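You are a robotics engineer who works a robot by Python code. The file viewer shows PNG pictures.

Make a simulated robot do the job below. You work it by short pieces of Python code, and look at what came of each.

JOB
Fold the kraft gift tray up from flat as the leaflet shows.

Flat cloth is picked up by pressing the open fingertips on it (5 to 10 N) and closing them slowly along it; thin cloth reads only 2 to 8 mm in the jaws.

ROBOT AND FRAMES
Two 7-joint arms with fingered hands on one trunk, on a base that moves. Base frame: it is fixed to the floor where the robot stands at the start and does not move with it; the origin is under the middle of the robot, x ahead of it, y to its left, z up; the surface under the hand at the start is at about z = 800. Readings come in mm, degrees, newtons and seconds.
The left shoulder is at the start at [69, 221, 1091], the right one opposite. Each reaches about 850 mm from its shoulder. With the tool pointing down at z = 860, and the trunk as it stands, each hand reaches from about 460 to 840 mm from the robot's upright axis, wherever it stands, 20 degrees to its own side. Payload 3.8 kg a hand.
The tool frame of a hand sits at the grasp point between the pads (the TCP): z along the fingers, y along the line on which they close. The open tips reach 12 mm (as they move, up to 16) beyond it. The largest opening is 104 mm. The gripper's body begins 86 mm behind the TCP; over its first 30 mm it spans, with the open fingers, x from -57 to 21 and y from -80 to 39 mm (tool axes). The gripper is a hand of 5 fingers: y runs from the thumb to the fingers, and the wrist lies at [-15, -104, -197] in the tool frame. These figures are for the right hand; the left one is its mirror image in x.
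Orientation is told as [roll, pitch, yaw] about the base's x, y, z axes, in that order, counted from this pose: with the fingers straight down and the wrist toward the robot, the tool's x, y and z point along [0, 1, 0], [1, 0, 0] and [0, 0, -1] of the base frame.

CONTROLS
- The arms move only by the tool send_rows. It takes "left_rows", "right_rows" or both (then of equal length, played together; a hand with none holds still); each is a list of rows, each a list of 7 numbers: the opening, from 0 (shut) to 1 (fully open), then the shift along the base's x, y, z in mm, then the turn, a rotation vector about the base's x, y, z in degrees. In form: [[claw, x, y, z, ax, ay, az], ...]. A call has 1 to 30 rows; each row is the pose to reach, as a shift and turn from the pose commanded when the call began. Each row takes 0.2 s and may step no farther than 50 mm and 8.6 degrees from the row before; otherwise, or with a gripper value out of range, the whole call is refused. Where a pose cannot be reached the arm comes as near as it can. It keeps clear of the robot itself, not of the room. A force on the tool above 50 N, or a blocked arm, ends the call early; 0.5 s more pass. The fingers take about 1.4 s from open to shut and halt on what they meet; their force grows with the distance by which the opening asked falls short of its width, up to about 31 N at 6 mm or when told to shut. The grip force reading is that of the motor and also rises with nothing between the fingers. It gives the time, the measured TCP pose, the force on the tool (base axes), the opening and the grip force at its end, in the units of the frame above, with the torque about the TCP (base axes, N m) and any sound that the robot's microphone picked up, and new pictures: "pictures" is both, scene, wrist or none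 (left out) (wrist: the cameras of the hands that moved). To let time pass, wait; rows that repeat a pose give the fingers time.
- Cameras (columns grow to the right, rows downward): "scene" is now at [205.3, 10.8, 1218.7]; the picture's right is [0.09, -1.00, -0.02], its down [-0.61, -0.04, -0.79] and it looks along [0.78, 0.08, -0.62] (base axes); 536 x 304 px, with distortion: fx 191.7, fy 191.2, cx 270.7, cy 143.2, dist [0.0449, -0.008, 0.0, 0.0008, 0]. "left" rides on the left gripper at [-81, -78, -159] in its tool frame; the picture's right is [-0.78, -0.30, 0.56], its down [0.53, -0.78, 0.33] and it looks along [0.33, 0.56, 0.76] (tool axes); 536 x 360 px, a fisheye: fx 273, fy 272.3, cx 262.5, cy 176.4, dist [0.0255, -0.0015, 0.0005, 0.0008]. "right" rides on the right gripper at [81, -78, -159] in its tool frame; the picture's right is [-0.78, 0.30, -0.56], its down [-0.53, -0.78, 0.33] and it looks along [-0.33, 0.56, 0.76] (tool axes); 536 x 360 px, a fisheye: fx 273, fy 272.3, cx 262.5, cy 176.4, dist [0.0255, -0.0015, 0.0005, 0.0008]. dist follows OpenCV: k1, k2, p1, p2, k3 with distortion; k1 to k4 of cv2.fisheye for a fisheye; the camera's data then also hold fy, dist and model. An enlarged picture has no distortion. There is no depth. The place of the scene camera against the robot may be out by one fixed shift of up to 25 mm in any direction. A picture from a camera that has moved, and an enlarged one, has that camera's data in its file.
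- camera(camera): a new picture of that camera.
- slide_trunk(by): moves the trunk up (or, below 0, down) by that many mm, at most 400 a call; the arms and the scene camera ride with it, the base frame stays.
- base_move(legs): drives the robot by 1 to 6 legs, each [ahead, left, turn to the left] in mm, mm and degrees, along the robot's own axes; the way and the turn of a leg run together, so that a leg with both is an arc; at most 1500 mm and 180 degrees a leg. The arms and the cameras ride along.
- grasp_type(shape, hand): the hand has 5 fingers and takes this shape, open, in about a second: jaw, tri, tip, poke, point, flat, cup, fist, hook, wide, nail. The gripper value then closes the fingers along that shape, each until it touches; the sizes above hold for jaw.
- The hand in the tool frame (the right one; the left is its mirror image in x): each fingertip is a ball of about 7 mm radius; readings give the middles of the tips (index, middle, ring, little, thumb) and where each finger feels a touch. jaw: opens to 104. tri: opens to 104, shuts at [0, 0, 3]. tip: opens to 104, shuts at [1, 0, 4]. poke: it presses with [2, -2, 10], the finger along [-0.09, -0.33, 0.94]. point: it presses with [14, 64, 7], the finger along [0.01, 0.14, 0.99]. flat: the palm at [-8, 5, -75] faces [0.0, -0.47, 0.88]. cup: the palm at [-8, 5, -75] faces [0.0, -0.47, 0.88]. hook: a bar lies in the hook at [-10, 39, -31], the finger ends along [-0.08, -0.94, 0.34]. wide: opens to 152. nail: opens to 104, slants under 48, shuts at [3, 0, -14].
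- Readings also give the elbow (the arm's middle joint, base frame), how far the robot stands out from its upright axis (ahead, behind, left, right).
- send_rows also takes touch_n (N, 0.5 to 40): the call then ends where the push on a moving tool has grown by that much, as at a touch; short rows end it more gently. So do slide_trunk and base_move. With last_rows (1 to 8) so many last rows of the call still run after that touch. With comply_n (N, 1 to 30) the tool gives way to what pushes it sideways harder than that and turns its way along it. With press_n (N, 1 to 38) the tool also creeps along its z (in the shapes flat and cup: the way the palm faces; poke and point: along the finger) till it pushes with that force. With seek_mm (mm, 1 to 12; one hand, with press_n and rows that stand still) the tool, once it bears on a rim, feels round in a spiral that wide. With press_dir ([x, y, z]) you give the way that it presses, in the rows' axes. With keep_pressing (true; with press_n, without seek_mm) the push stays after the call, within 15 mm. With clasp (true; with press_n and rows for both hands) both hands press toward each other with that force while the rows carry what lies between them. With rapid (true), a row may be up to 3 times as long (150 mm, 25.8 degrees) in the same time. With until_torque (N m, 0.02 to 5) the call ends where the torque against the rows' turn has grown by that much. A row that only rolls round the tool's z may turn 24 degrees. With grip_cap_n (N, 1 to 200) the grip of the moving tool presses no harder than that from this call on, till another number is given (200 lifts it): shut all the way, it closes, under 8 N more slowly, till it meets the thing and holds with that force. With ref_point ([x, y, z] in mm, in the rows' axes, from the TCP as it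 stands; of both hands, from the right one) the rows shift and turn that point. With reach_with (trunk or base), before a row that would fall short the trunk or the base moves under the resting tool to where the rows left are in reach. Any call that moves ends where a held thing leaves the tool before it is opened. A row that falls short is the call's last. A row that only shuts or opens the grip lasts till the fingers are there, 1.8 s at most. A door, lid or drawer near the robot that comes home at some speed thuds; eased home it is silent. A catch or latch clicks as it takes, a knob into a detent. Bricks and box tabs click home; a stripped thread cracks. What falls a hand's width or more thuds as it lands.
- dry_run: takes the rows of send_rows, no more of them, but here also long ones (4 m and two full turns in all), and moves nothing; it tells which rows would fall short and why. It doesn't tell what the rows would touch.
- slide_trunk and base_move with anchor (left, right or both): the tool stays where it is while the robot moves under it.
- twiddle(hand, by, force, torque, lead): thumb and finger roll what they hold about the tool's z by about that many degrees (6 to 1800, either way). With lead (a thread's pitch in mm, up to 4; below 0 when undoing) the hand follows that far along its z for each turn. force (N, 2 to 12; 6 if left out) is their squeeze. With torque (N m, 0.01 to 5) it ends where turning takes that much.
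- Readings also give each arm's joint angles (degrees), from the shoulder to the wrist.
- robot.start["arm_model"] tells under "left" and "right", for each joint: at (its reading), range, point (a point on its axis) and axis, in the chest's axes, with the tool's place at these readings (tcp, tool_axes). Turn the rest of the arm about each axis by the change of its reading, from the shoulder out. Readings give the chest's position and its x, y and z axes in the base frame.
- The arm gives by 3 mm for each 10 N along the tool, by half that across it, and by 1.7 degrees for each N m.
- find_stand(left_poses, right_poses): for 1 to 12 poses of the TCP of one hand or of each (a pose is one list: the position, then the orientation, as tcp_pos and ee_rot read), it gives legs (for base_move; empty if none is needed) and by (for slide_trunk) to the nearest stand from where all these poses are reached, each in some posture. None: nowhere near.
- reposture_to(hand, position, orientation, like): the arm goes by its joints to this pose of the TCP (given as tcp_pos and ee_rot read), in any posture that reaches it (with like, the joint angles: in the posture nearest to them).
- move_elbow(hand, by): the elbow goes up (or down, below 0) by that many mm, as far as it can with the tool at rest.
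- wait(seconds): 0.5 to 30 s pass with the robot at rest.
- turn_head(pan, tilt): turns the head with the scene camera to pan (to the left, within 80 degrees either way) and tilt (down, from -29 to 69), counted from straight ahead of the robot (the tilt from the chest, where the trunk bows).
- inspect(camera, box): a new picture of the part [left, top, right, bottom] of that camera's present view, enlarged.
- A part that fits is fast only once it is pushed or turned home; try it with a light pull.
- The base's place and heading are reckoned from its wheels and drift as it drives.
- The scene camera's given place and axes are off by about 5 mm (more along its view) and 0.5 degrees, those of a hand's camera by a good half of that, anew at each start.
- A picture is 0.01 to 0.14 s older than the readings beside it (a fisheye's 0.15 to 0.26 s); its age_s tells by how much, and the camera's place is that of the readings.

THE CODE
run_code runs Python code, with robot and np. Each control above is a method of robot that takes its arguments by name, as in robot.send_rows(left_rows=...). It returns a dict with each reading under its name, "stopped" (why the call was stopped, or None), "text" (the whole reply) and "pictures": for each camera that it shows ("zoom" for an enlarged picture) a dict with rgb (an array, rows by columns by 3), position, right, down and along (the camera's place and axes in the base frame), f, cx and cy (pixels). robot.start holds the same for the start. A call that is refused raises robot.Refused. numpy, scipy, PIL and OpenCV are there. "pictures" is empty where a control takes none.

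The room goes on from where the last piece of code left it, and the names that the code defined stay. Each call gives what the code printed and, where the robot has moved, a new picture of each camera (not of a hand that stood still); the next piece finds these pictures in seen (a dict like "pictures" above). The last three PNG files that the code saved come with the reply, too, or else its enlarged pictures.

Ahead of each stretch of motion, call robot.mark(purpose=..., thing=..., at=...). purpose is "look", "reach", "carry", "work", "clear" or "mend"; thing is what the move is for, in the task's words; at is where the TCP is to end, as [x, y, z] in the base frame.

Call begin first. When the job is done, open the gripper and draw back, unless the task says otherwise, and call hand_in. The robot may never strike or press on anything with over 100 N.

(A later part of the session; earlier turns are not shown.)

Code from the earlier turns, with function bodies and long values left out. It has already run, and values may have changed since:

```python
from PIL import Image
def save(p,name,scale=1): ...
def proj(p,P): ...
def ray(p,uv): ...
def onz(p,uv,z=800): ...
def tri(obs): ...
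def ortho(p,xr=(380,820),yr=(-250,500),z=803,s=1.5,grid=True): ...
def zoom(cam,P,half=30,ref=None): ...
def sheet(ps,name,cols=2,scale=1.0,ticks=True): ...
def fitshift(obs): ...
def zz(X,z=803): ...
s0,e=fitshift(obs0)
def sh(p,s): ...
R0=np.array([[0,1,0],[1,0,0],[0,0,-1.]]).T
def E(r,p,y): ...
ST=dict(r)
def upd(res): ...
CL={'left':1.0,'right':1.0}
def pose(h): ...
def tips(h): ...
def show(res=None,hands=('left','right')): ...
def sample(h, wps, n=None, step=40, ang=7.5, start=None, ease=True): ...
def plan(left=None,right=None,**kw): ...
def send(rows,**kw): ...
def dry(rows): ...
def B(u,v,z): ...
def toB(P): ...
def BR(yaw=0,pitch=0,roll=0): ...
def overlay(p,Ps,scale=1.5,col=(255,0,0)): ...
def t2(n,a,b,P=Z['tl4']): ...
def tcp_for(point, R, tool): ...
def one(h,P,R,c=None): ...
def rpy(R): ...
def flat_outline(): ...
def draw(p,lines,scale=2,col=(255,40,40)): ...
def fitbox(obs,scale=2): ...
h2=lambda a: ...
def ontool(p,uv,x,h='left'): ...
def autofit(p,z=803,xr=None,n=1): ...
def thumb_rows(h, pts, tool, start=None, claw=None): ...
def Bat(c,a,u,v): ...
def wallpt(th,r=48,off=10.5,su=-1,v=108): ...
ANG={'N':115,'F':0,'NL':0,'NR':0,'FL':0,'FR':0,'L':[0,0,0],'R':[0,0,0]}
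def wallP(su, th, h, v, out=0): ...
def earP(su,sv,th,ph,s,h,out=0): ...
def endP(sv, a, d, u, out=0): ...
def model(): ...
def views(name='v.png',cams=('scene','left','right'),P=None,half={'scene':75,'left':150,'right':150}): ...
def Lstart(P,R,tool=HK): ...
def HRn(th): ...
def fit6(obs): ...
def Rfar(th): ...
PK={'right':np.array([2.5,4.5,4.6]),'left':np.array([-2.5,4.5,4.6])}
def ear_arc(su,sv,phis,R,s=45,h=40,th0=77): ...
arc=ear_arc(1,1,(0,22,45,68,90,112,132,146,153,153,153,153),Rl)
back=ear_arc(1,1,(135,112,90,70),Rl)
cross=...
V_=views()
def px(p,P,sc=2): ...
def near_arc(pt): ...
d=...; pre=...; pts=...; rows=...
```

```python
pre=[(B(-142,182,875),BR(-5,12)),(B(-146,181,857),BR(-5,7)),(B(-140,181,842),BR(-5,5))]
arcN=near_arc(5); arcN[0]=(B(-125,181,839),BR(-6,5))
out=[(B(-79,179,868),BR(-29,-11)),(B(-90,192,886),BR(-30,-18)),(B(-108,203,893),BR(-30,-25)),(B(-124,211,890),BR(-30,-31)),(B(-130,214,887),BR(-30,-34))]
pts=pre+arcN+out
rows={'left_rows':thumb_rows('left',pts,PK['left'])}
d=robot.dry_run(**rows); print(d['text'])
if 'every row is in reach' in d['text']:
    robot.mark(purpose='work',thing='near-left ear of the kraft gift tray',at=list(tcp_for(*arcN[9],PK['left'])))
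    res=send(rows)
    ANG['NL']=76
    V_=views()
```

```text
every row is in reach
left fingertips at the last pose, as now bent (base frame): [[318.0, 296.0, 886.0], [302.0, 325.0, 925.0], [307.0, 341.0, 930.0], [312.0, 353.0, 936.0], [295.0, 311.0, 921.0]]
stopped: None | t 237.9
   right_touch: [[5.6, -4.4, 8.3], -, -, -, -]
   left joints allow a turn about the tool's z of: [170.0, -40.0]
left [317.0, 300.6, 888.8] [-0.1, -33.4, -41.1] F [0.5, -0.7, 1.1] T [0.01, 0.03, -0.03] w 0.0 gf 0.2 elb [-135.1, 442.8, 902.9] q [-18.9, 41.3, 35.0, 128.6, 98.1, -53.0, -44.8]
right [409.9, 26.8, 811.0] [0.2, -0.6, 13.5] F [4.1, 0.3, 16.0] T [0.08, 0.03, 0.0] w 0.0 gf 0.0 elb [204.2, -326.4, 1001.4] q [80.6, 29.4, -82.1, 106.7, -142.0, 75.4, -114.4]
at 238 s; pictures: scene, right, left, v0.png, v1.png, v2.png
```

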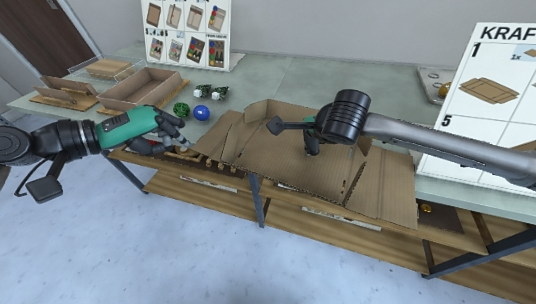

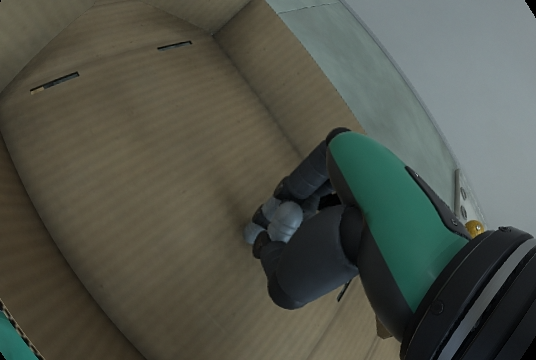

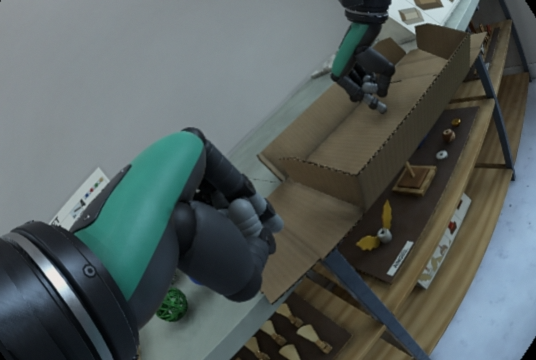

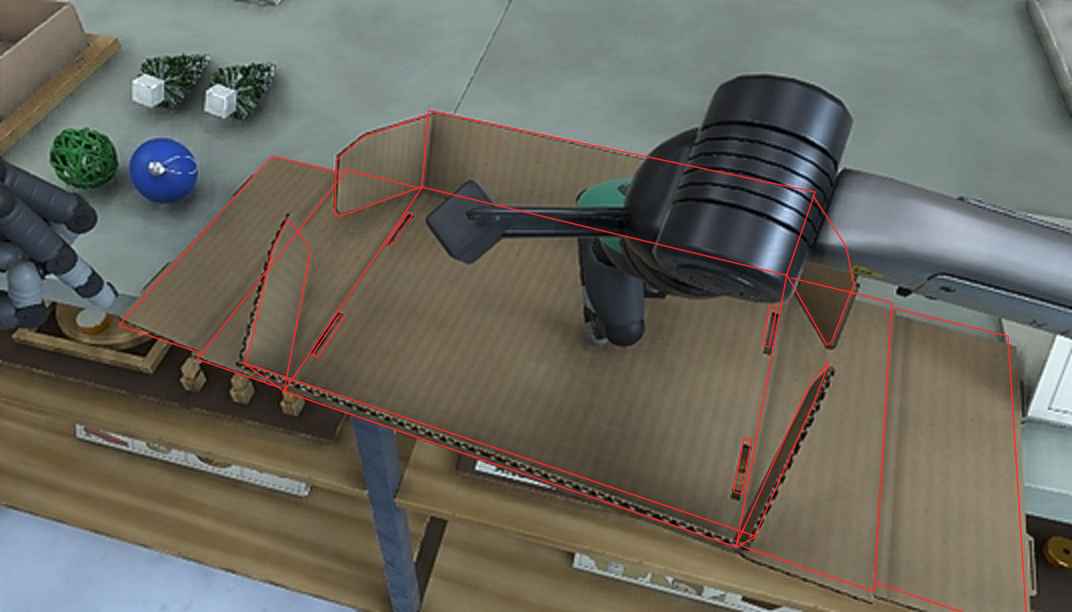

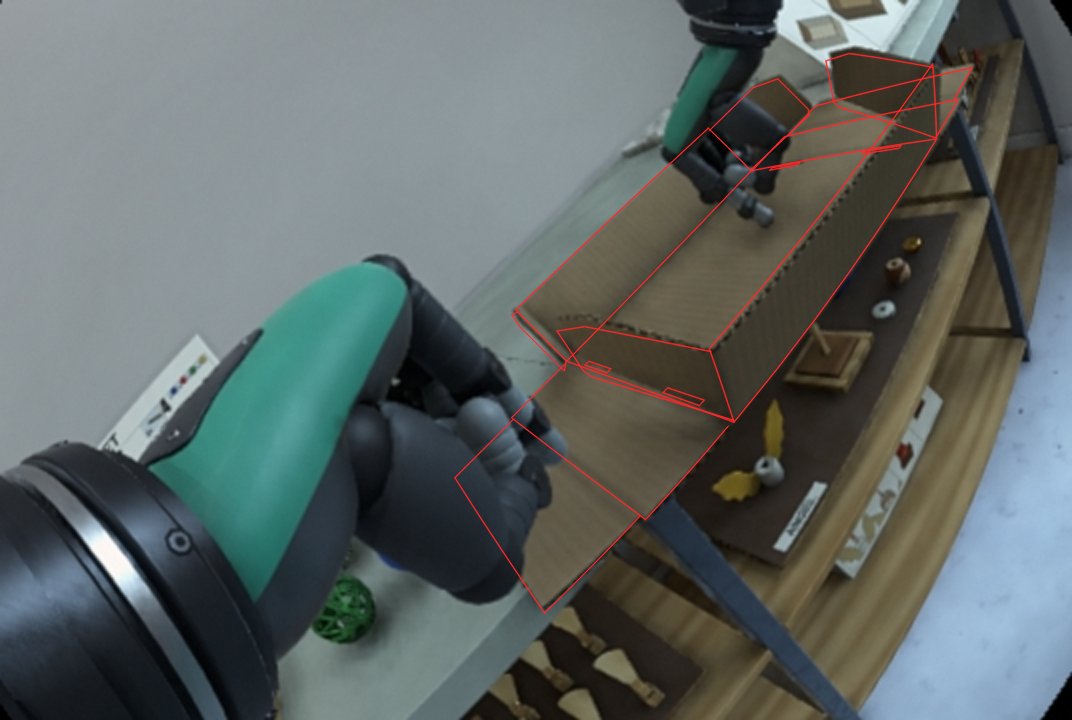

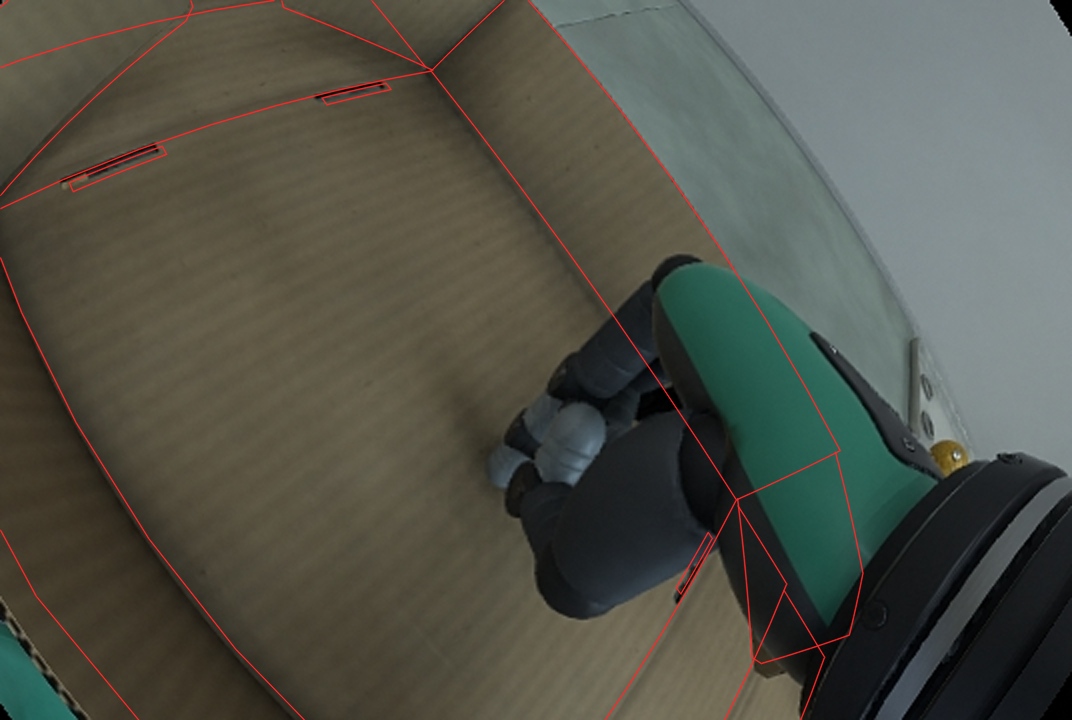

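```python
ANG['N']=65
robot.mark(purpose='reach',thing='left end wall of the kraft gift tray',at=list(B(-50,163,814)))
res=upd(robot.grasp_type(shape='jaw',hand='left')); CL['left']=1.0; show(res)
print(ST['left_fingertips'])
V_=views()
z=robot.inspect(camera='scene',box=[60,70,260,184])['pictures']['zoom']; save(z,'v2.png',2)
```

```text
stopped: None | t 238.8
   right_touch: [[6.1, -0.9, 9.6], -, -, -, -]
left [316.7, 299.6, 888.7] [0.0, -33.4, -41.2] F [0.1, -0.1, 0.3] T [-0.01, 0.0, 0.01] w 96.2 gf 0.1 elb [-135.1, 442.8, 902.9] q [-18.8, 41.3, 35.0, 128.5, 98.1, -53.0, -44.8]
right [406.7, 26.7, 810.6] [0.2, -0.5, 13.6] F [0.3, -1.1, 17.5] T [0.1, 0.08, -0.05] w 0.0 gf 0.0 elb [204.2, -326.4, 1001.4] q [80.6, 29.4, -82.1, 106.9, -141.9, 75.5, -114.4]
[[-5.2, 54.9, 3.6], [11.7, 54.5, 5.2], [27.0, 50.9, 1.8], [43.5, 48.9, -15.1], [-0.1, -56.2, 2.4]]
at 243 s; pictures: scene, right, left, v0.png, v1.png, v2.png
```

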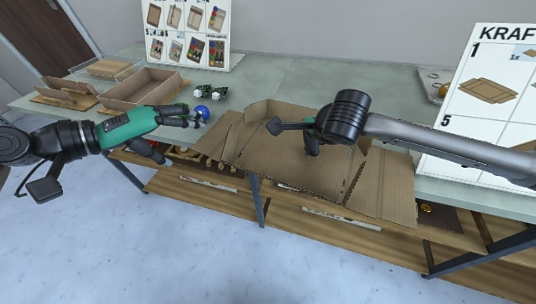

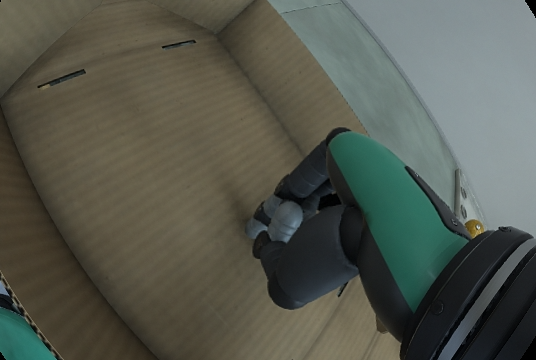

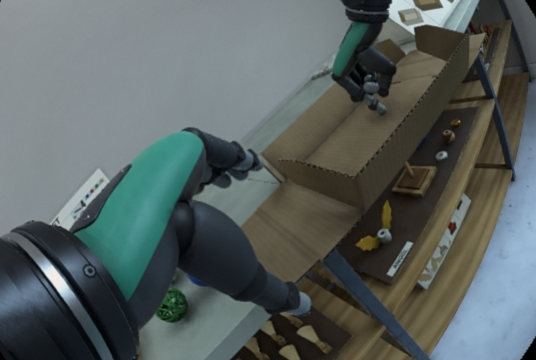

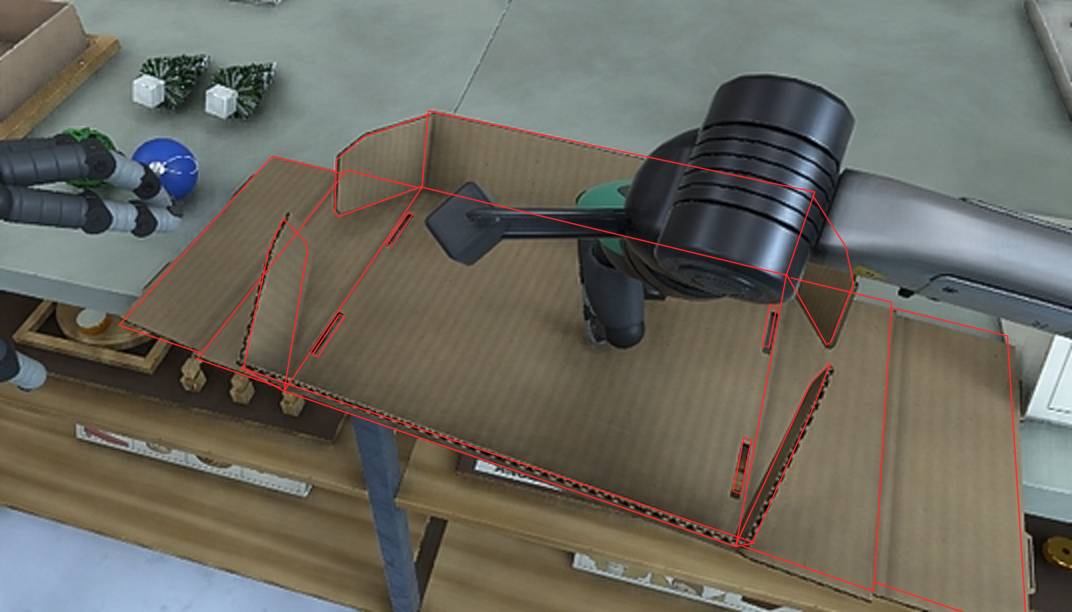

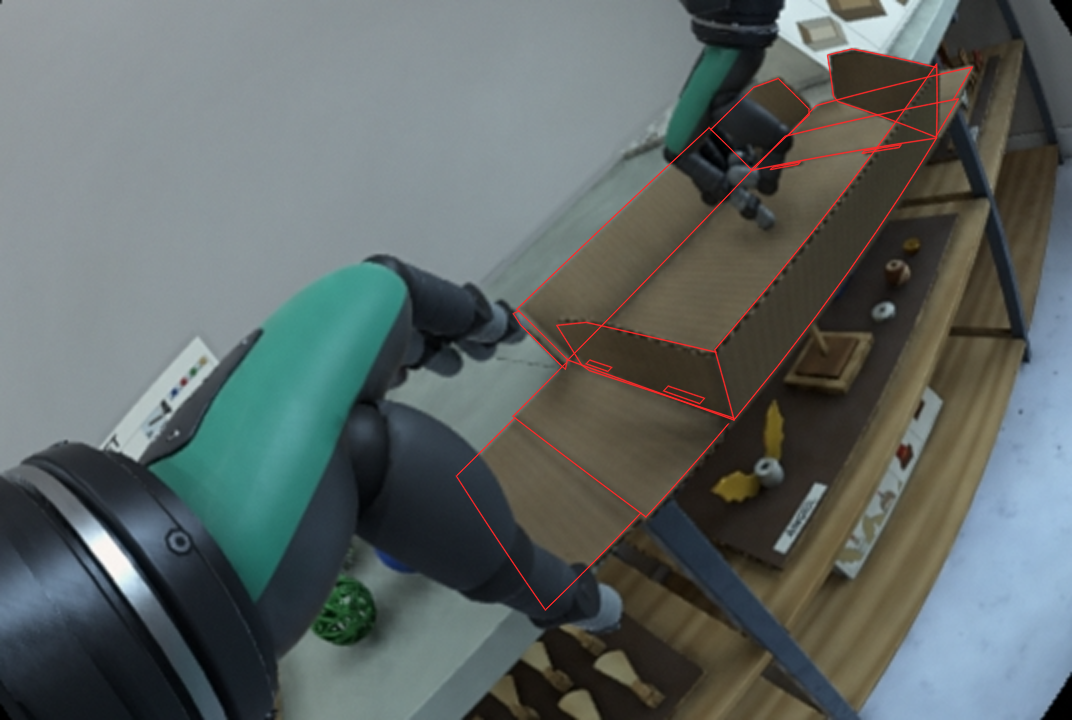

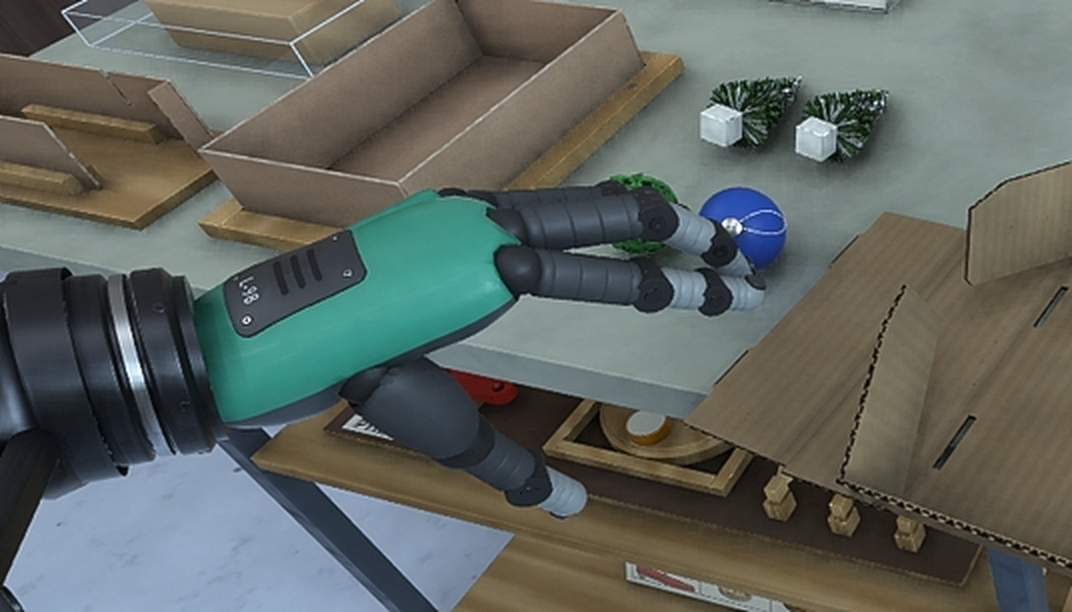

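```python
zs=sh(z,s0); pl=V_['left']
def T2(a,b):
    X,e=tri([(pl,(np.array(a)+.5)/2-.5),(zs,(np.array(b)+.5)/2-.5)])
    p,R=pose('left'); return ((R.as_matrix()@R0).T@(X-p)).round(1),np.round(e,1)
for n,a,b in (('th tip',(603,608),(567,497)),('th IP',(575,592),(530,483)),('th MCP',(505,555),(480,447)),('th mid',(450,500),(425,412)),('th base',(375,445),(365,392)),('ix tip',(507,322),(745,295)),('ix DIP',(490,315),(712,293)),('ix PIP',(462,305),(650,285)),('ix MCP',(385,278),(515,268))):
    print(n,T2(a,b))
print(robot.camera(camera='left')['text'][:300])
print(ST['left_fingertips'])
```

```text
th tip (array([ -0.3, -59.1,   0.7]), array([2.4, 2.4]))
th IP (array([ -4. , -54.3, -20. ]), array([2.1, 2.1]))
th MCP (array([ -3.6, -43.8, -46.8]), array([1.3, 1.3]))
th mid (array([ -9.3, -34.1, -73. ]), array([3.1, 3.1]))
th base (array([-14.5, -29.2, -96.7]), array([2.1, 2.1]))
ix tip (array([-5.2, 58. ,  2. ]), array([0.4, 0.4]))
ix DIP (array([ -6.5,  53.2, -12.4]), array([0.1, 0.1]))
ix PIP (array([ -7.9,  45. , -35.7]), array([1., 1.]))
ix MCP (array([-10.4,  30.1, -79.5]), array([2.7, 2.7]))
taken
[[-5.2, 54.9, 3.6], [11.7, 54.5, 5.2], [27.0, 50.9, 1.8], [43.5, 48.9, -15.1], [-0.1, -56.2, 2.4]]
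at 245 s; pictures: none, as the robot has not moved
```

```python
def vline(o1,o2):
    (p1,a),(p2,b)=o1,o2
    d1=ray(p1,(np.array(a)+.5)/2-.5)[:2]; d2=ray(p2,(np.array(b)+.5)/2-.5)[:2]
    t=np.linalg.solve(np.c_[d1,-d2],p2['position'][:2]-p1['position'][:2]); X=p1['position'][:2]+t[0]*d1
    return toB(np.r_[X,0]).round(0)
print('leg',vline((V_['scene'],(372,425)),(V_['left'],(664,508))),vline((V_['scene'],(400,605)),(V_['left'],(845,717))))
print('edge',[toB(onz(V_['scene'],(np.array(a)+.5)/2-.5,800)).round(0) for a in ((10,266),(125,294))])
TH=np.array([0,-60,2.])
def lift_path(sv,yaw=25,pitch=-58,u=-88,ths=(0,12,25,38,50,62,73,83,91,97,99,99)):
    R=BR(-sv*yaw,pitch); L=[]
    for th in ths:
        w=np.clip((90-th)/35,0,1); rho=np.interp(th,[0,60,90],[13.5,9.5,7.5])
        P=endP(sv,[th,0,0],48,u,3+rho)-w*np.array([0,sv*7,16.5])
        L.append((B(*P),R))
    return L
app=[(B(-168,230,842),BR(-29,-39)),(B(-154,214,822),BR(-28,-46)),(B(-138,200,801),BR(-27,-52)),(B(-121,189,783),BR(-26,-56)),(B(-104,183,771),BR(-25,-58))]
LP=lift_path(1)
for P,_ in app+LP: print(toB(P).round(1))
rows={'left_rows':thumb_rows('left',app+LP,TH)}
d=robot.dry_run(**rows); print(d['text'])
```

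```text
leg [ 28. 171.   0.] [ 20. 179.   0.]
edge [array([-79., 385., 800.]), array([-71., 286., 800.])]
[-168.  230.  842.]
[-154.  214.  822.]
[-138.  200.  801.]
[-121.  189.  783.]
[-104.  183.  771.]
[-88. 180. 770.]
[-88.  182.2 781.1]
[-88.  181.8 793.3]
[-88.  178.4 805. ]
[-88.  172.9 814.8]
[-88.  166.9 826.4]
[-88.  160.8 837.5]
[-88.  154.3 846. ]
[-88.  148.7 851.2]
[-88.  143.6 851.9]
[-88.  141.9 852.1]
[-88.  141.9 852.1]
every row is in reach
left fingertips at the last pose, as now bent (base frame): [[396.0, 173.0, 951.0], [408.0, 185.0, 952.0], [415.0, 200.0, 954.0], [411.0, 223.0, 961.0], [350.0, 215.0, 853.0]]
at 248 s; pictures: scene
```

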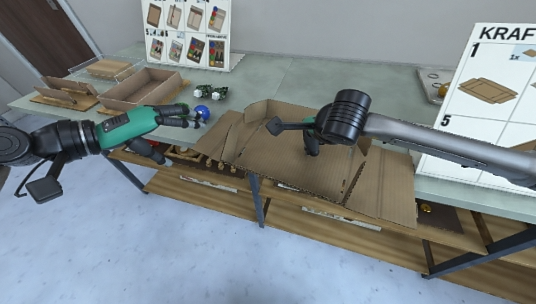

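```python
def lift_path(sv,pitch=-58,u=-88,ths=(0,12,25,38,50,62,73,83,91,97,99,99),y0=0,y1=25):
    L=[]
    for th in ths:
        yaw=np.interp(th,[10,70],[y0,y1]); R=BR(-sv*yaw,pitch)
        w=np.clip((90-th)/35,0,1); rho=np.interp(th,[0,60,90],[13.5,9.5,7.5])
        P=endP(sv,[th,0,0],48,u,3+rho)-w*np.array([0,sv*16*np.tan(np.radians(yaw)),16.5])
        L.append((B(*P),R))
    return L
app=[(B(-171,234,846),BR(-25,-38)),(B(-161,222,831),BR(-19,-43)),(B(-149,210,814),BR(-13,-48)),(B(-135,199,797),BR(-7,-53)),(B(-119,191,781),BR(-2,-57)),(B(-103,188,771),BR(0,-58))]
LP=lift_path(1)
rows={'left_rows':thumb_rows('left',app+LP,TH)}
d=robot.dry_run(**rows); print(d['text'])
IX=np.array([-6,59,3.])
for P,R in app+LP: print(toB(P).round(0),toB(tcp_for(P,R,TH-IX)).round(0))
if 'every row is in reach' in d['text']:
    robot.mark(purpose='work',thing='left end wall of the kraft gift tray',at=list(tcp_for(*LP[-1],TH)))
    res=send(rows); print(ST['left_fingertips'],toB(tips('left')).round(0))
    ANG['L']=[97,0,0]; ANG['NL']=ANG['FL']=100
    V_=views()
```

```text
every row is in reach
left fingertips at the last pose, as now bent (base frame): [[396.0, 173.0, 951.0], [408.0, 185.0, 952.0], [415.0, 200.0, 954.0], [411.0, 223.0, 961.0], [350.0, 215.0, 853.0]]
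[-171.  234.  846.] [-88. 189. 918.]
[-161.  222.  831.] [-80. 188. 911.]
[-149.  210.  814.] [-72. 186. 902.]
[-135.  199.  797.] [-64. 184. 891.]
[-119.  191.  781.] [-54. 183. 880.]
[-103.  188.  771.] [-39. 182. 871.]
[-88. 187. 770.] [-24. 181. 870.]
[-88. 189. 781.] [-24. 182. 882.]
[-88. 187. 793.] [-25. 174. 894.]
[-88. 182. 805.] [-27. 163. 905.]
[-88. 175. 815.] [-28. 151. 915.]
[-88. 167. 826.] [-31. 138. 927.]
[-88. 161. 837.] [-33. 128. 938.]
[-88. 154. 846.] [-33. 122. 946.]
[-88. 149. 851.] [-33. 116. 952.]
[-88. 144. 852.] [-33. 111. 952.]
[-88. 142. 852.] [-33. 109. 952.]
[-88. 142. 852.] [-33. 109. 952.]
stopped: None | t 254.2
   left_touch: [-, -, -, -, [-6.8, -60.0, -1.2]]
   right_touch: [[4.3, 8.7, 12.5], -, -, -, -]
   left joints allow a turn about the tool's z of: [210.0, -10.0]
left [373.1, 196.6, 903.5] [0.9, -58.4, -37.3] F [0.6, 2.4, 0.3] T [0.1, -0.04, -0.06] w 101.3 gf 0.1 elb [-112.6, 388.1, 850.1] q [-9.7, 30.4, 10.5, 128.4, 102.0, -26.8, -64.2]
right [407.5, 27.9, 813.8] [0.2, -0.8, 13.9] F [2.2, 1.7, 14.8] T [0.13, -0.13, -0.01] w 0.0 gf 0.0 elb [202.7, -321.6, 1001.9] q [81.1, 29.5, -81.7, 107.5, -141.7, 76.2, -114.3]
[[-5.9, 56.5, 3.3], [10.5, 58.8, 4.4], [26.9, 59.8, 0.4], [42.4, 56.2, -17.9], [-0.5, -59.1, 2.2]] [[-33. 108. 950.]
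 [-24. 122. 951.]
 [-20. 138. 954.]
 [-29. 160. 961.]
 [-86. 140. 852.]]
at 254 s; pictures: scene, right, left, v0.png, v1.png, v2.png
```

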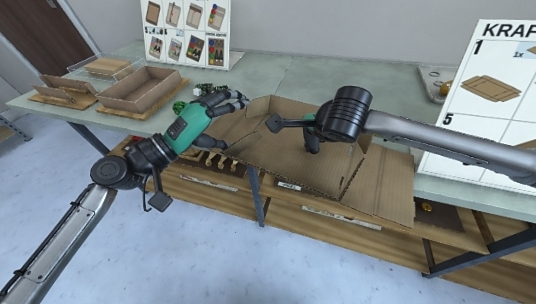

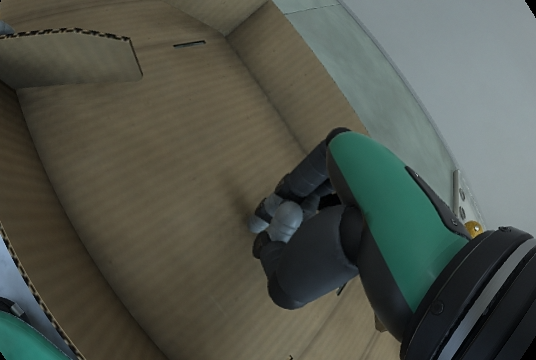

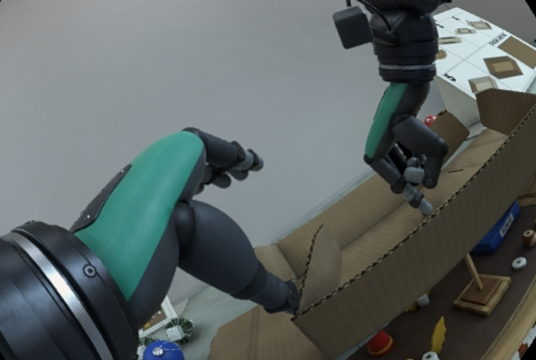

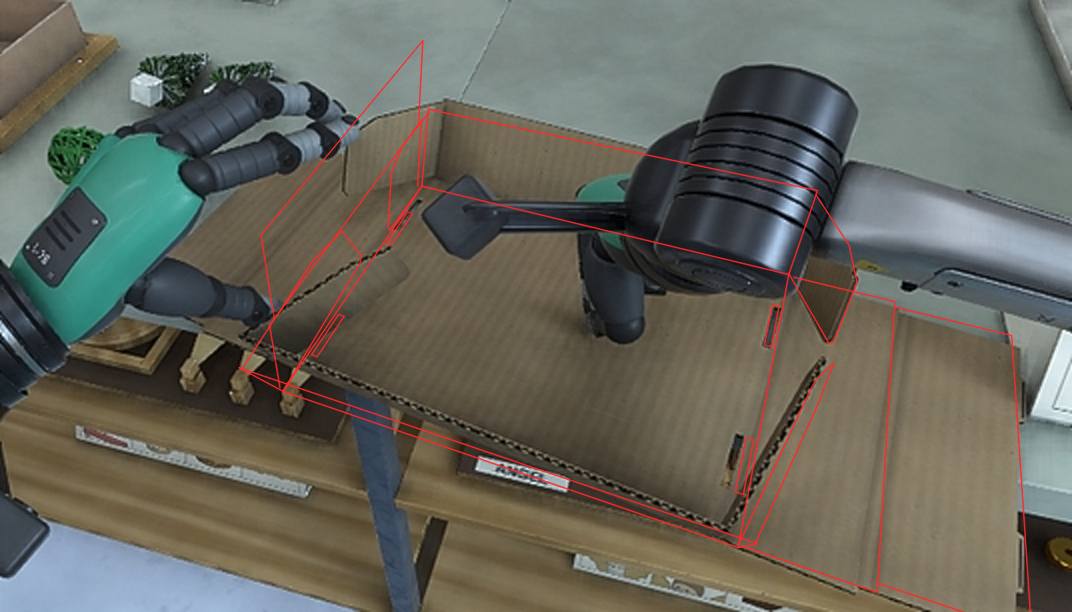

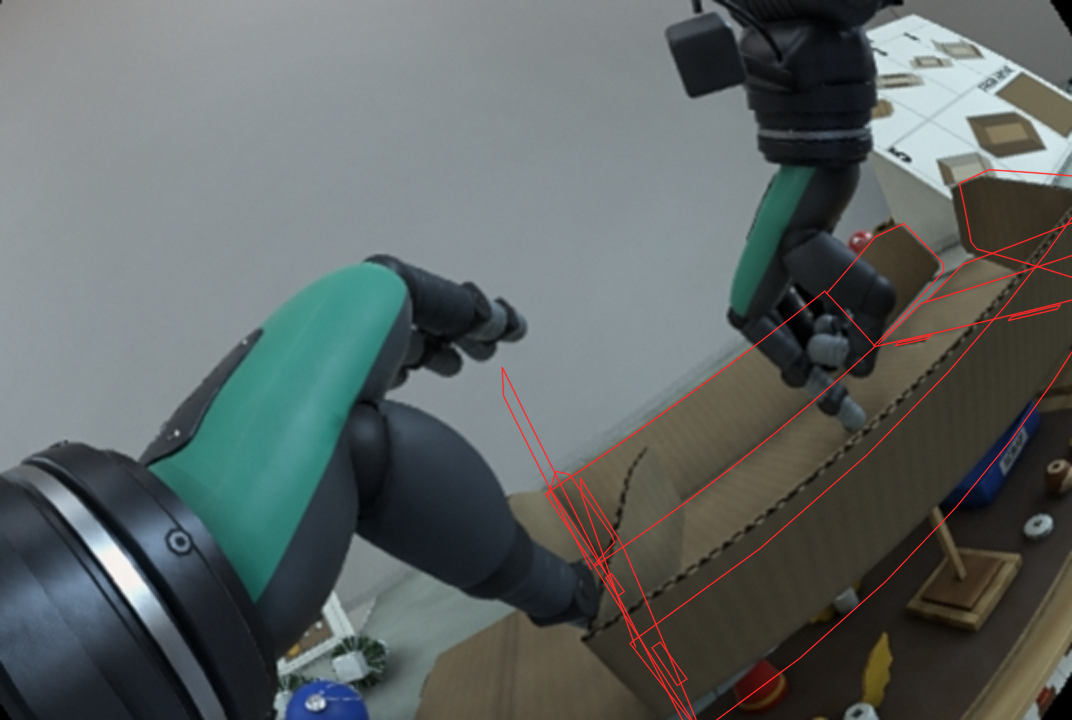

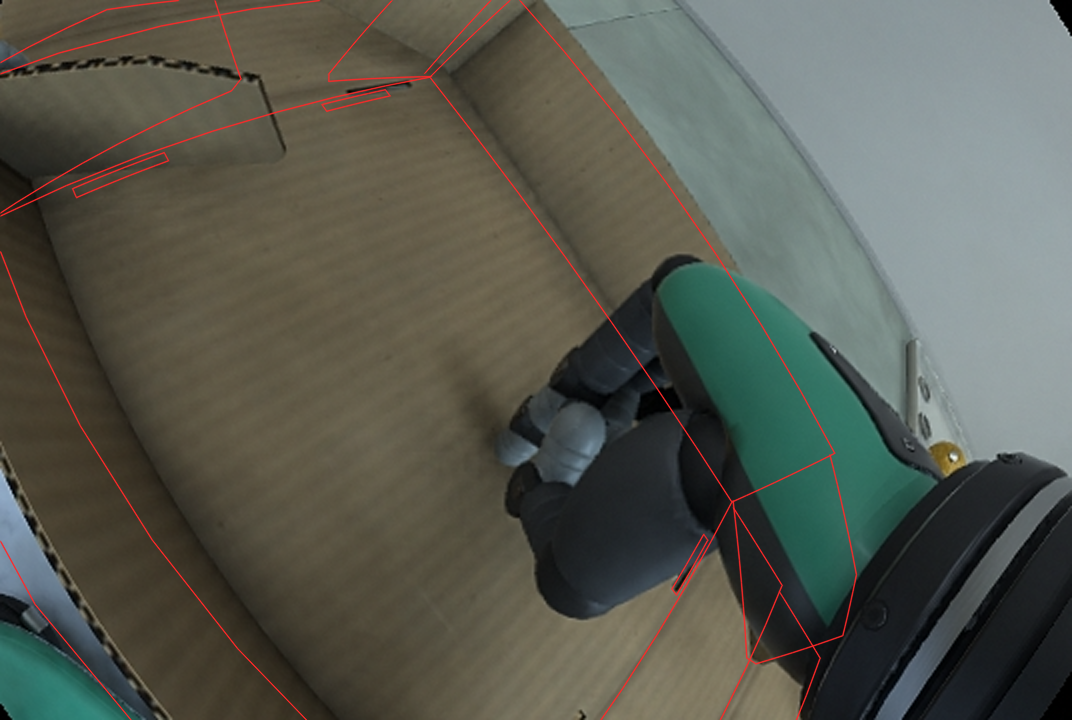

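```python
sc,lf,rt=V_['scene'],V_['left'],V_['right']
fitbox([(rt,(452,72),(104.5,136)),(rt,(34,178),(-104.5,136)),(rt,(348,91),(36.5,131.6)),(rt,(410,84),(73,131.6)),(sc,(738,436),(-36.5,-131.6)),(sc,(728,485),(-73,-131.6)),(sc,(776,308),(73,-131.6)),(sc,(768,348),(36.5,-131.6)),(sc,(440,174),(104.5,136))])
ANG.update(L=[0,0,0],NL=115,FL=76,N=68)
for i,c_ in enumerate(('scene','left')): Image.fromarray(draw(V_[c_],model(),2)).save(f'v{i}.png')
z=sh(zoom('scene',B(-20,190,820),half=36),s0); Image.fromarray(draw(z,model(),2)).save('v2.png')
```

```text
{'c': array([416. ,  61.7]), 'a': np.float64(-15.049731197863762)} [[-0.8, -3.8], [-2.2, 2.3], [-0.6, -4.6], [0.1, -3.5], [0.6, 0.2], [-1.8, 3.1], [2.5, -0.3], [2.3, 1.9], [-0.2, 4.6]]
at 254 s; pictures: v0.png, v1.png, v2.png
```

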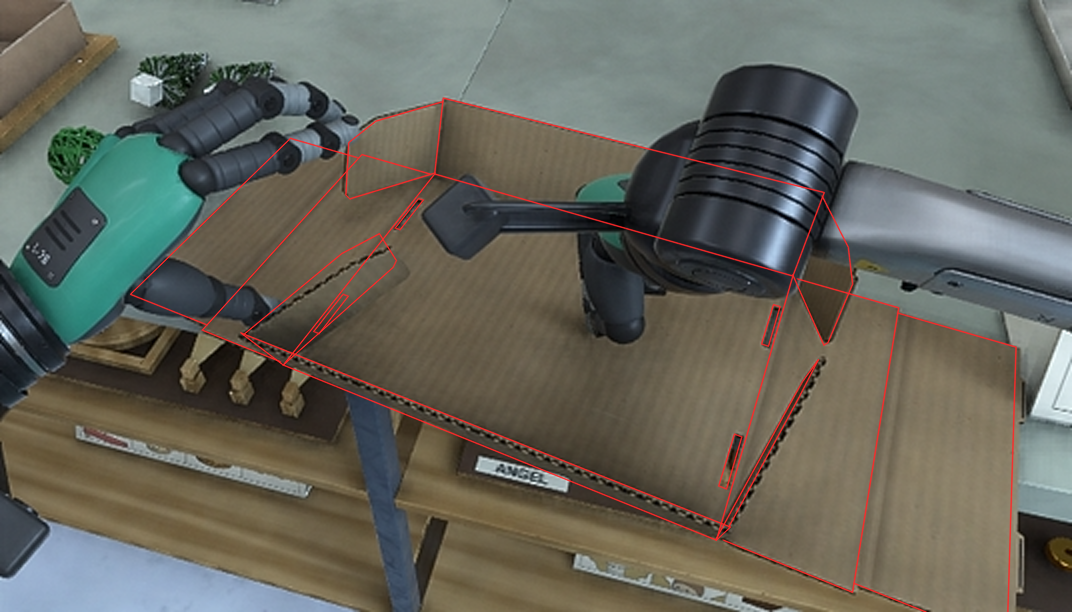

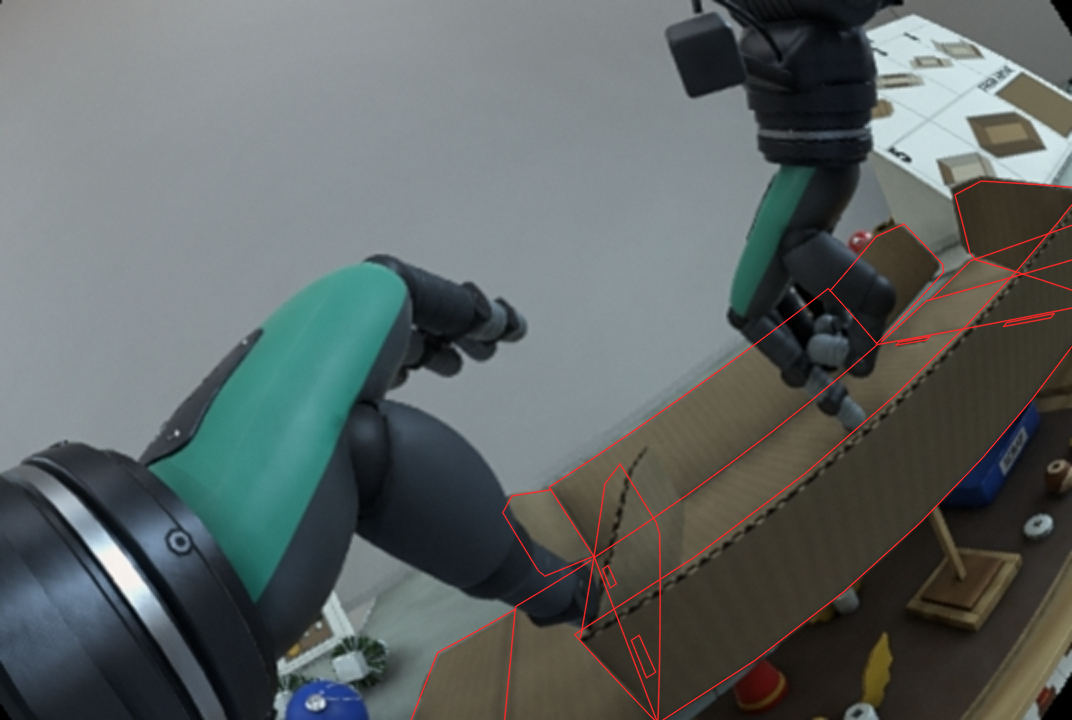

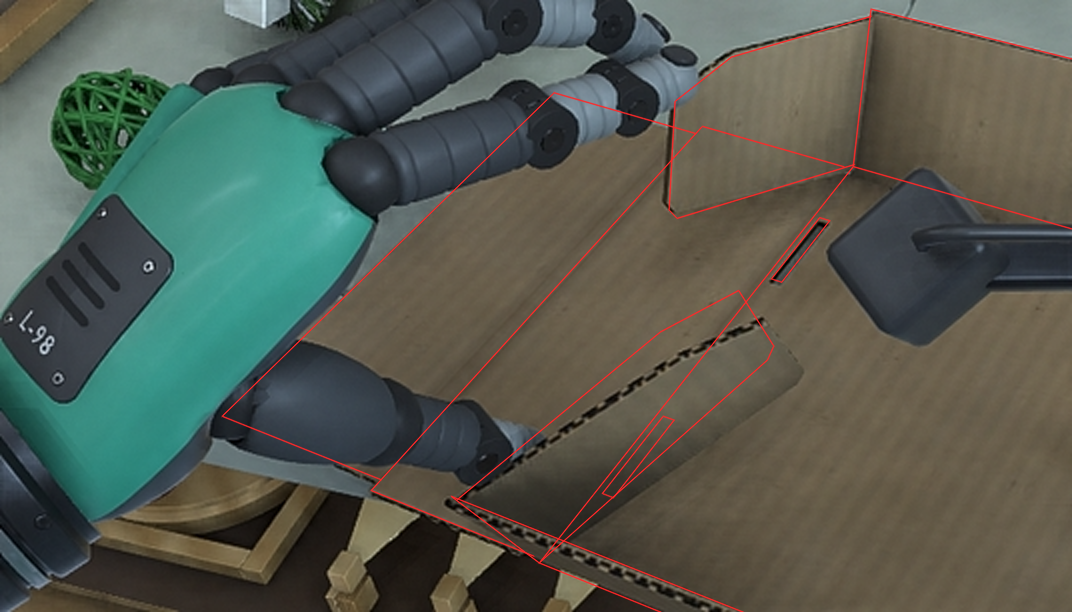

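```python
print(toB(tips('left')).round(0),toB(pose('right')[0]))
for pt in (-80,-88):
  for yw in (0,-10):
    ret=[(B(-108,146,854),BR(-21,-59)),(B(-117,164,851),BR(-19,-63)),(B(-128,177,840),BR(-16,-68)),(B(-135,183,824),BR(-13,-73)),(B(-136,185,808),BR((yw-13)/2,(pt-73)/2-1)),(B(-131,185,795),BR(yw,pt+2)),(B(-124,185,787),BR(yw,pt))]
    rest=[(B(-94,184,784),BR(yw,pt)),(B(-94,182,805),BR(yw,pt)),(B(-94,170,828),BR(-15,pt+4)),(B(-94,158,843),BR(-22,pt+8)),(B(-94,142,851),BR(-25,pt+12))]
    d=robot.dry_run(left_rows=thumb_rows('left',ret+rest,TH)); print(pt,yw,d['text'])
```

```text
[[ -49.  101.  950.]
 [ -41.  116.  951.]
 [ -37.  132.  954.]
 [ -48.  153.  961.]
 [-104.  130.  852.]] [  0.6 -34.9 813.8]
-80 0 every row is in reach
left fingertips at the last pose, as now bent (base frame): [[394.0, 191.0, 959.0], [406.0, 203.0, 961.0], [413.0, 217.0, 962.0], [410.0, 241.0, 966.0], [363.0, 223.0, 852.0]]
-80 -10 every row is in reach
left fingertips at the last pose, as now bent (base frame): [[394.0, 191.0, 959.0], [406.0, 203.0, 961.0], [413.0, 217.0, 962.0], [410.0, 241.0, 966.0], [363.0, 223.0, 852.0]]
-88 0 every row is in reach
left fingertips at the last pose, as now bent (base frame): [[382.0, 201.0, 965.0], [394.0, 213.0, 966.0], [401.0, 227.0, 967.0], [397.0, 251.0, 968.0], [363.0, 224.0, 852.0]]
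-88 -10 every row is in reach
left fingertips at the last pose, as now bent (base frame): [[382.0, 201.0, 965.0], [394.0, 213.0, 966.0], [401.0, 227.0, 967.0], [397.0, 251.0, 968.0], [363.0, 224.0, 852.0]]
at 254 s; pictures: scene
```

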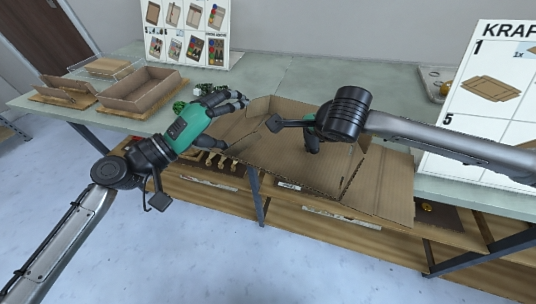

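```python
pt=-87
ret=[(B(-107,143,853),BR(-21,-59)),(B(-113,158,852),BR(-20,-62)),(B(-121,170,847),BR(-18,-66)),(B(-129,178,838),BR(-16,-70)),(B(-134,182,826),BR(-14,-74)),(B(-136,184,813),BR(-11,-78)),(B(-135,185,801),BR(-8,-82)),(B(-131,185,792),BR(-5,-85)),(B(-126,185,786),BR(-3,pt)),(B(-122,185,784),BR(-3,pt))]
pr,Rr=pose('right'); st=(pr+np.array([0,0,-7.5]),Rr)
p0=pr+Rr.as_matrix()@R0@PK['right']; b0=toB(p0); print(b0)
def rp(f,z): return (B(b0[0]+(10-b0[0])*f,b0[1]+(50-b0[1])*f,z),E(0,0,13.9+(38-13.9)*f))
rr=[rp(0,b0[2]-7.5),rp(0,b0[2]-7.5),rp(0,b0[2]),rp(.03,820),rp(.18,826),rp(.42,828),rp(.68,827),rp(.88,823),rp(.98,817),rp(1,813)]
rows={'left_rows':thumb_rows('left',ret,TH),'right_rows':thumb_rows('right',rr,PK['right'],start=st)}
d=robot.dry_run(**rows); print(d['text'])
if 'every row is in reach' in d['text']:
    robot.mark(purpose='mend',thing='left end wall of the kraft gift tray',at=list(tcp_for(*ret[-1],TH)))
    res=send(rows)
    robot.mark(purpose='work',thing='hold the floor of the kraft gift tray',at=list(B(10,50,813)))
    res=send({'right_rows':[[1,0,0,0,0,0,0]]*4},press_n=16,keep_pressing=True)
    print(toB(tips('left')).round(1))
    ANG['NL']=76
    V_=views()
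```

```text
[ -0.4 -32.4 810.4]
every row is in reach
left fingertips at the last pose, as now bent (base frame): [[352.0, 265.0, 901.0], [358.0, 281.0, 903.0], [360.0, 297.0, 903.0], [347.0, 318.0, 901.0], [347.0, 272.0, 785.0]]
right fingertips at the last pose, as now bent (base frame): [[441.0, 108.0, 812.0], [441.0, 95.0, 863.0], [449.0, 80.0, 871.0], [454.0, 70.0, 877.0], [433.0, 107.0, 857.0]]
stopped: None | t 256.8
   left joints allow a turn about the tool's z of: [120.0, -10.0]
   right joints allow a turn about the tool's z of: [110.0, -20.0]
left [348.1, 271.3, 844.0] [-6.5, -86.7, -11.6] F [0.1, 0.4, -0.4] T [0.0, 0.02, -0.02] w 101.3 gf 0.2 elb [-143.3, 234.8, 810.8] q [-12.2, -2.1, 20.0, 107.4, 147.1, -53.4, -130.4]
right [437.1, 104.6, 816.1] [-0.5, 1.0, 37.6] F [0.1, -0.1, 0.7] T [-0.01, 0.01, -0.02] w 0.0 gf 0.1 elb [227.4, -267.9, 1009.3] q [84.4, 17.6, -81.6, 89.2, -127.8, 62.9, -143.1]
stopped: None | t 257.9
   right_touch: [[4.9, 3.5, 10.7], -, -, -, -]
   right joints allow a turn about the tool's z of: [110.0, -20.0]
left [347.4, 271.4, 842.9] [-6.2, -86.9, -12.0] F [-0.5, 0.1, -0.3] T [0.01, -0.01, 0.0] w 101.3 gf 0.0 elb [-141.9, 236.0, 811.1] q [-12.2, -2.1, 20.0, 107.3, 147.0, -53.4, -130.4]
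right [435.7, 103.0, 813.6] [-0.3, 0.1, 37.5] F [3.1, 1.8, 17.3] T [0.12, -0.01, -0.01] w 0.0 gf 0.1 elb [223.1, -272.2, 1004.5] q [83.8, 18.3, -81.9, 89.8, -128.8, 61.8, -142.6]
[[-114.7  178.7  899.2]
 [-112.5  195.1  901.3]
 [-115.6  211.7  902.4]
 [-133.2  228.1  899.7]
 [-121.4  184.1  782.8]]
at 258 s; pictures: scene, right, left, v0.png, v1.png, v2.png
```

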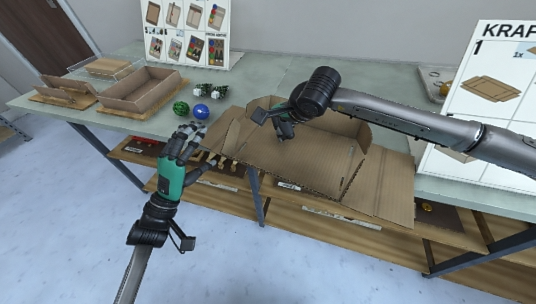

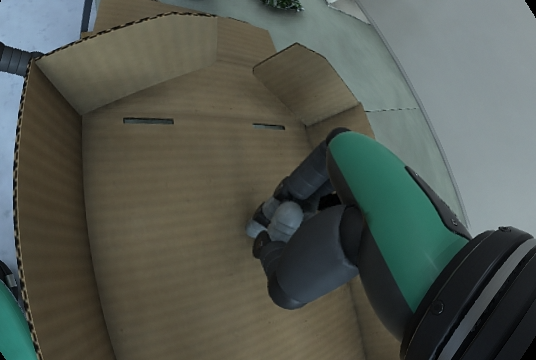

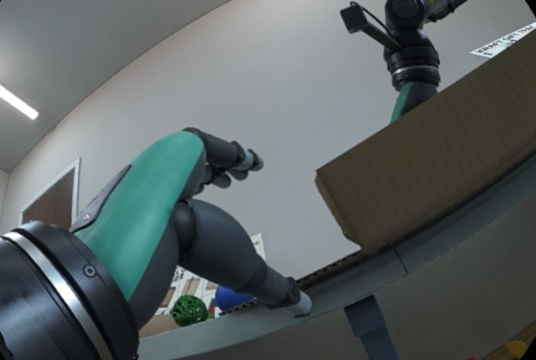

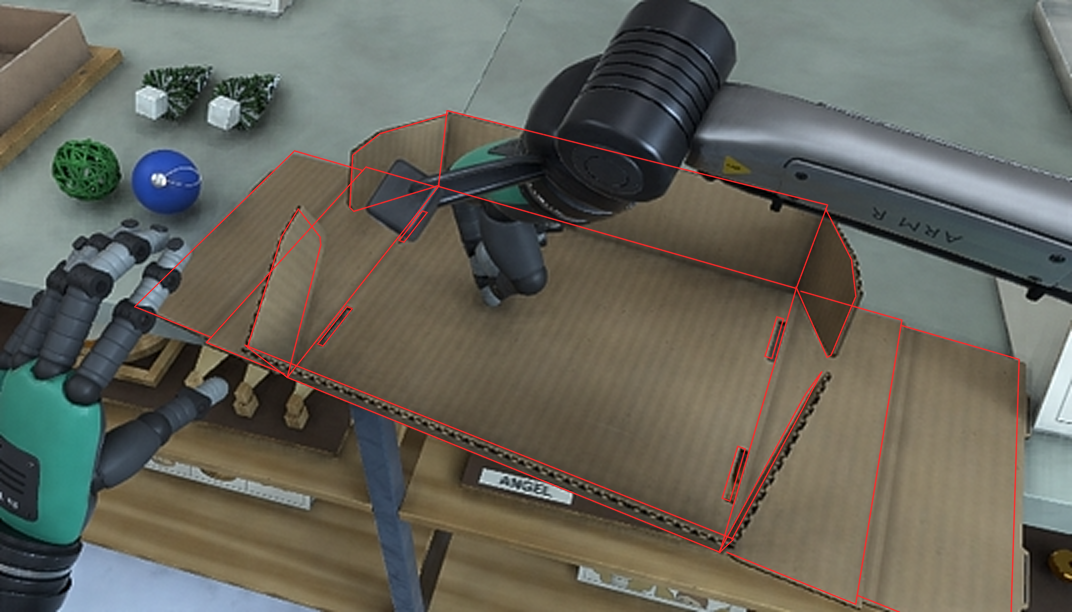

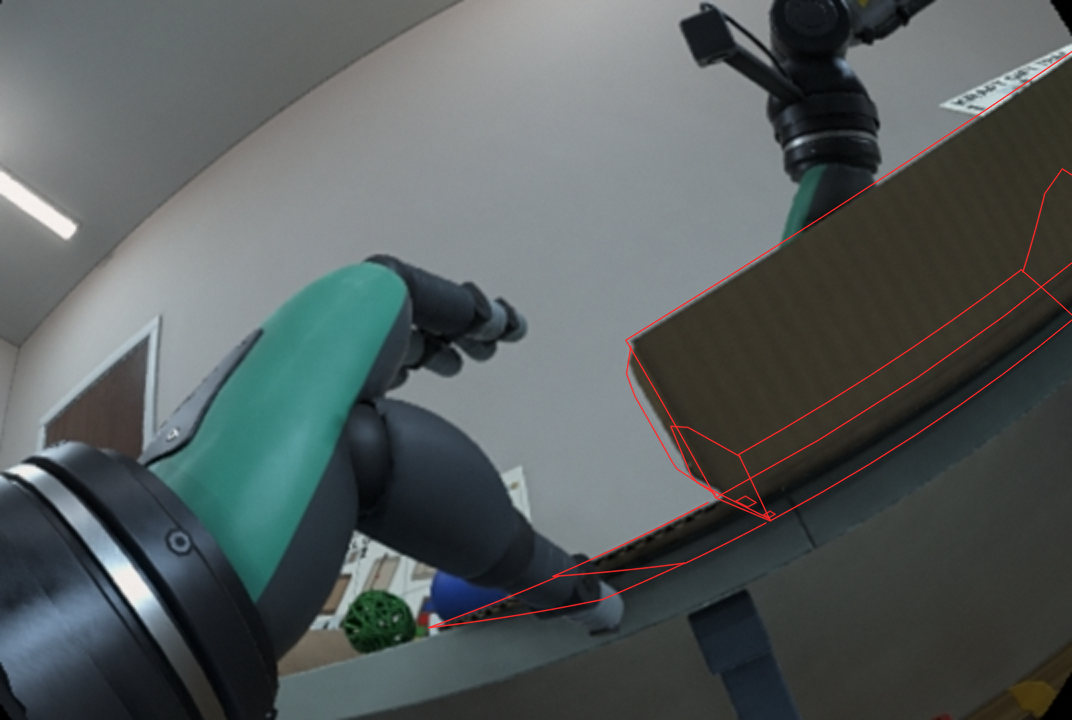

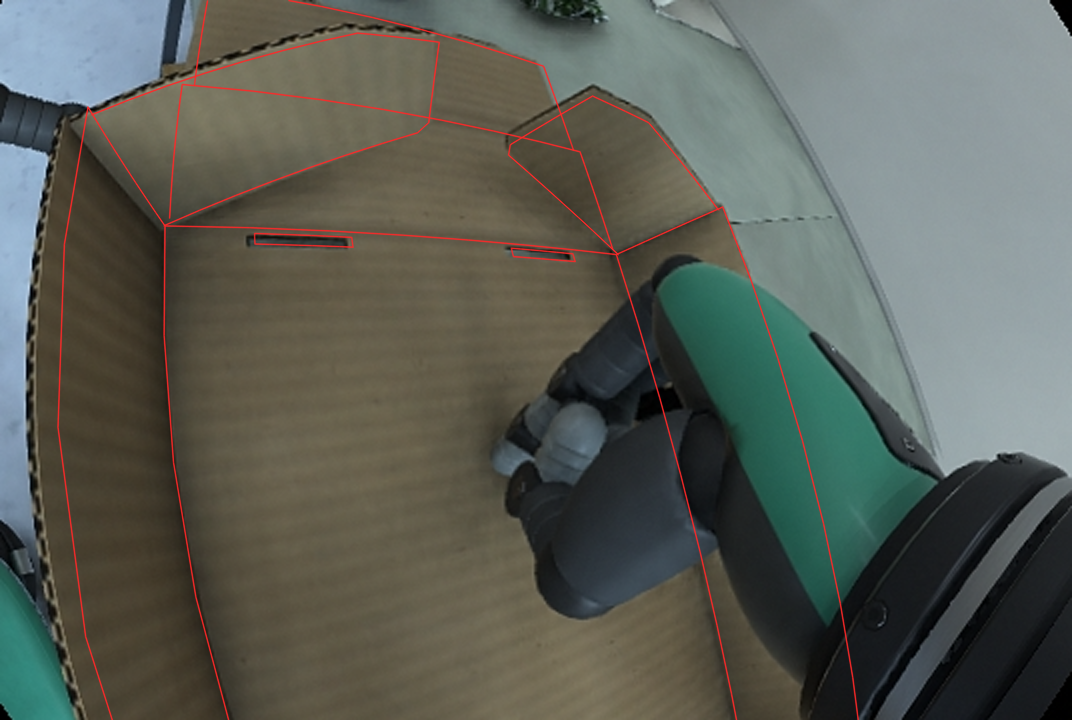

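```python
ANG['N']=64
edge=[np.array([[361+0.0875*y,y,z_] for y in np.linspace(150,400,11)]) for z_ in (800,775)]
tb=tips('left')[4]
def cross(P,r=7): return [np.array([P-r*e,P+r*e]) for e in np.eye(3)]
z1=sh(zoom('scene',B(-95,195,800),half=22),s0); Image.fromarray(draw(z1,model()+edge+cross(tb),2)).save('v0.png')
z2=zoom('left',B(-103,184,795),half=50); Image.fromarray(draw(z2,model()+edge+cross(tb),2)).save('v1.png')
```

```text
at 258 s; pictures: v0.png, v1.png
```

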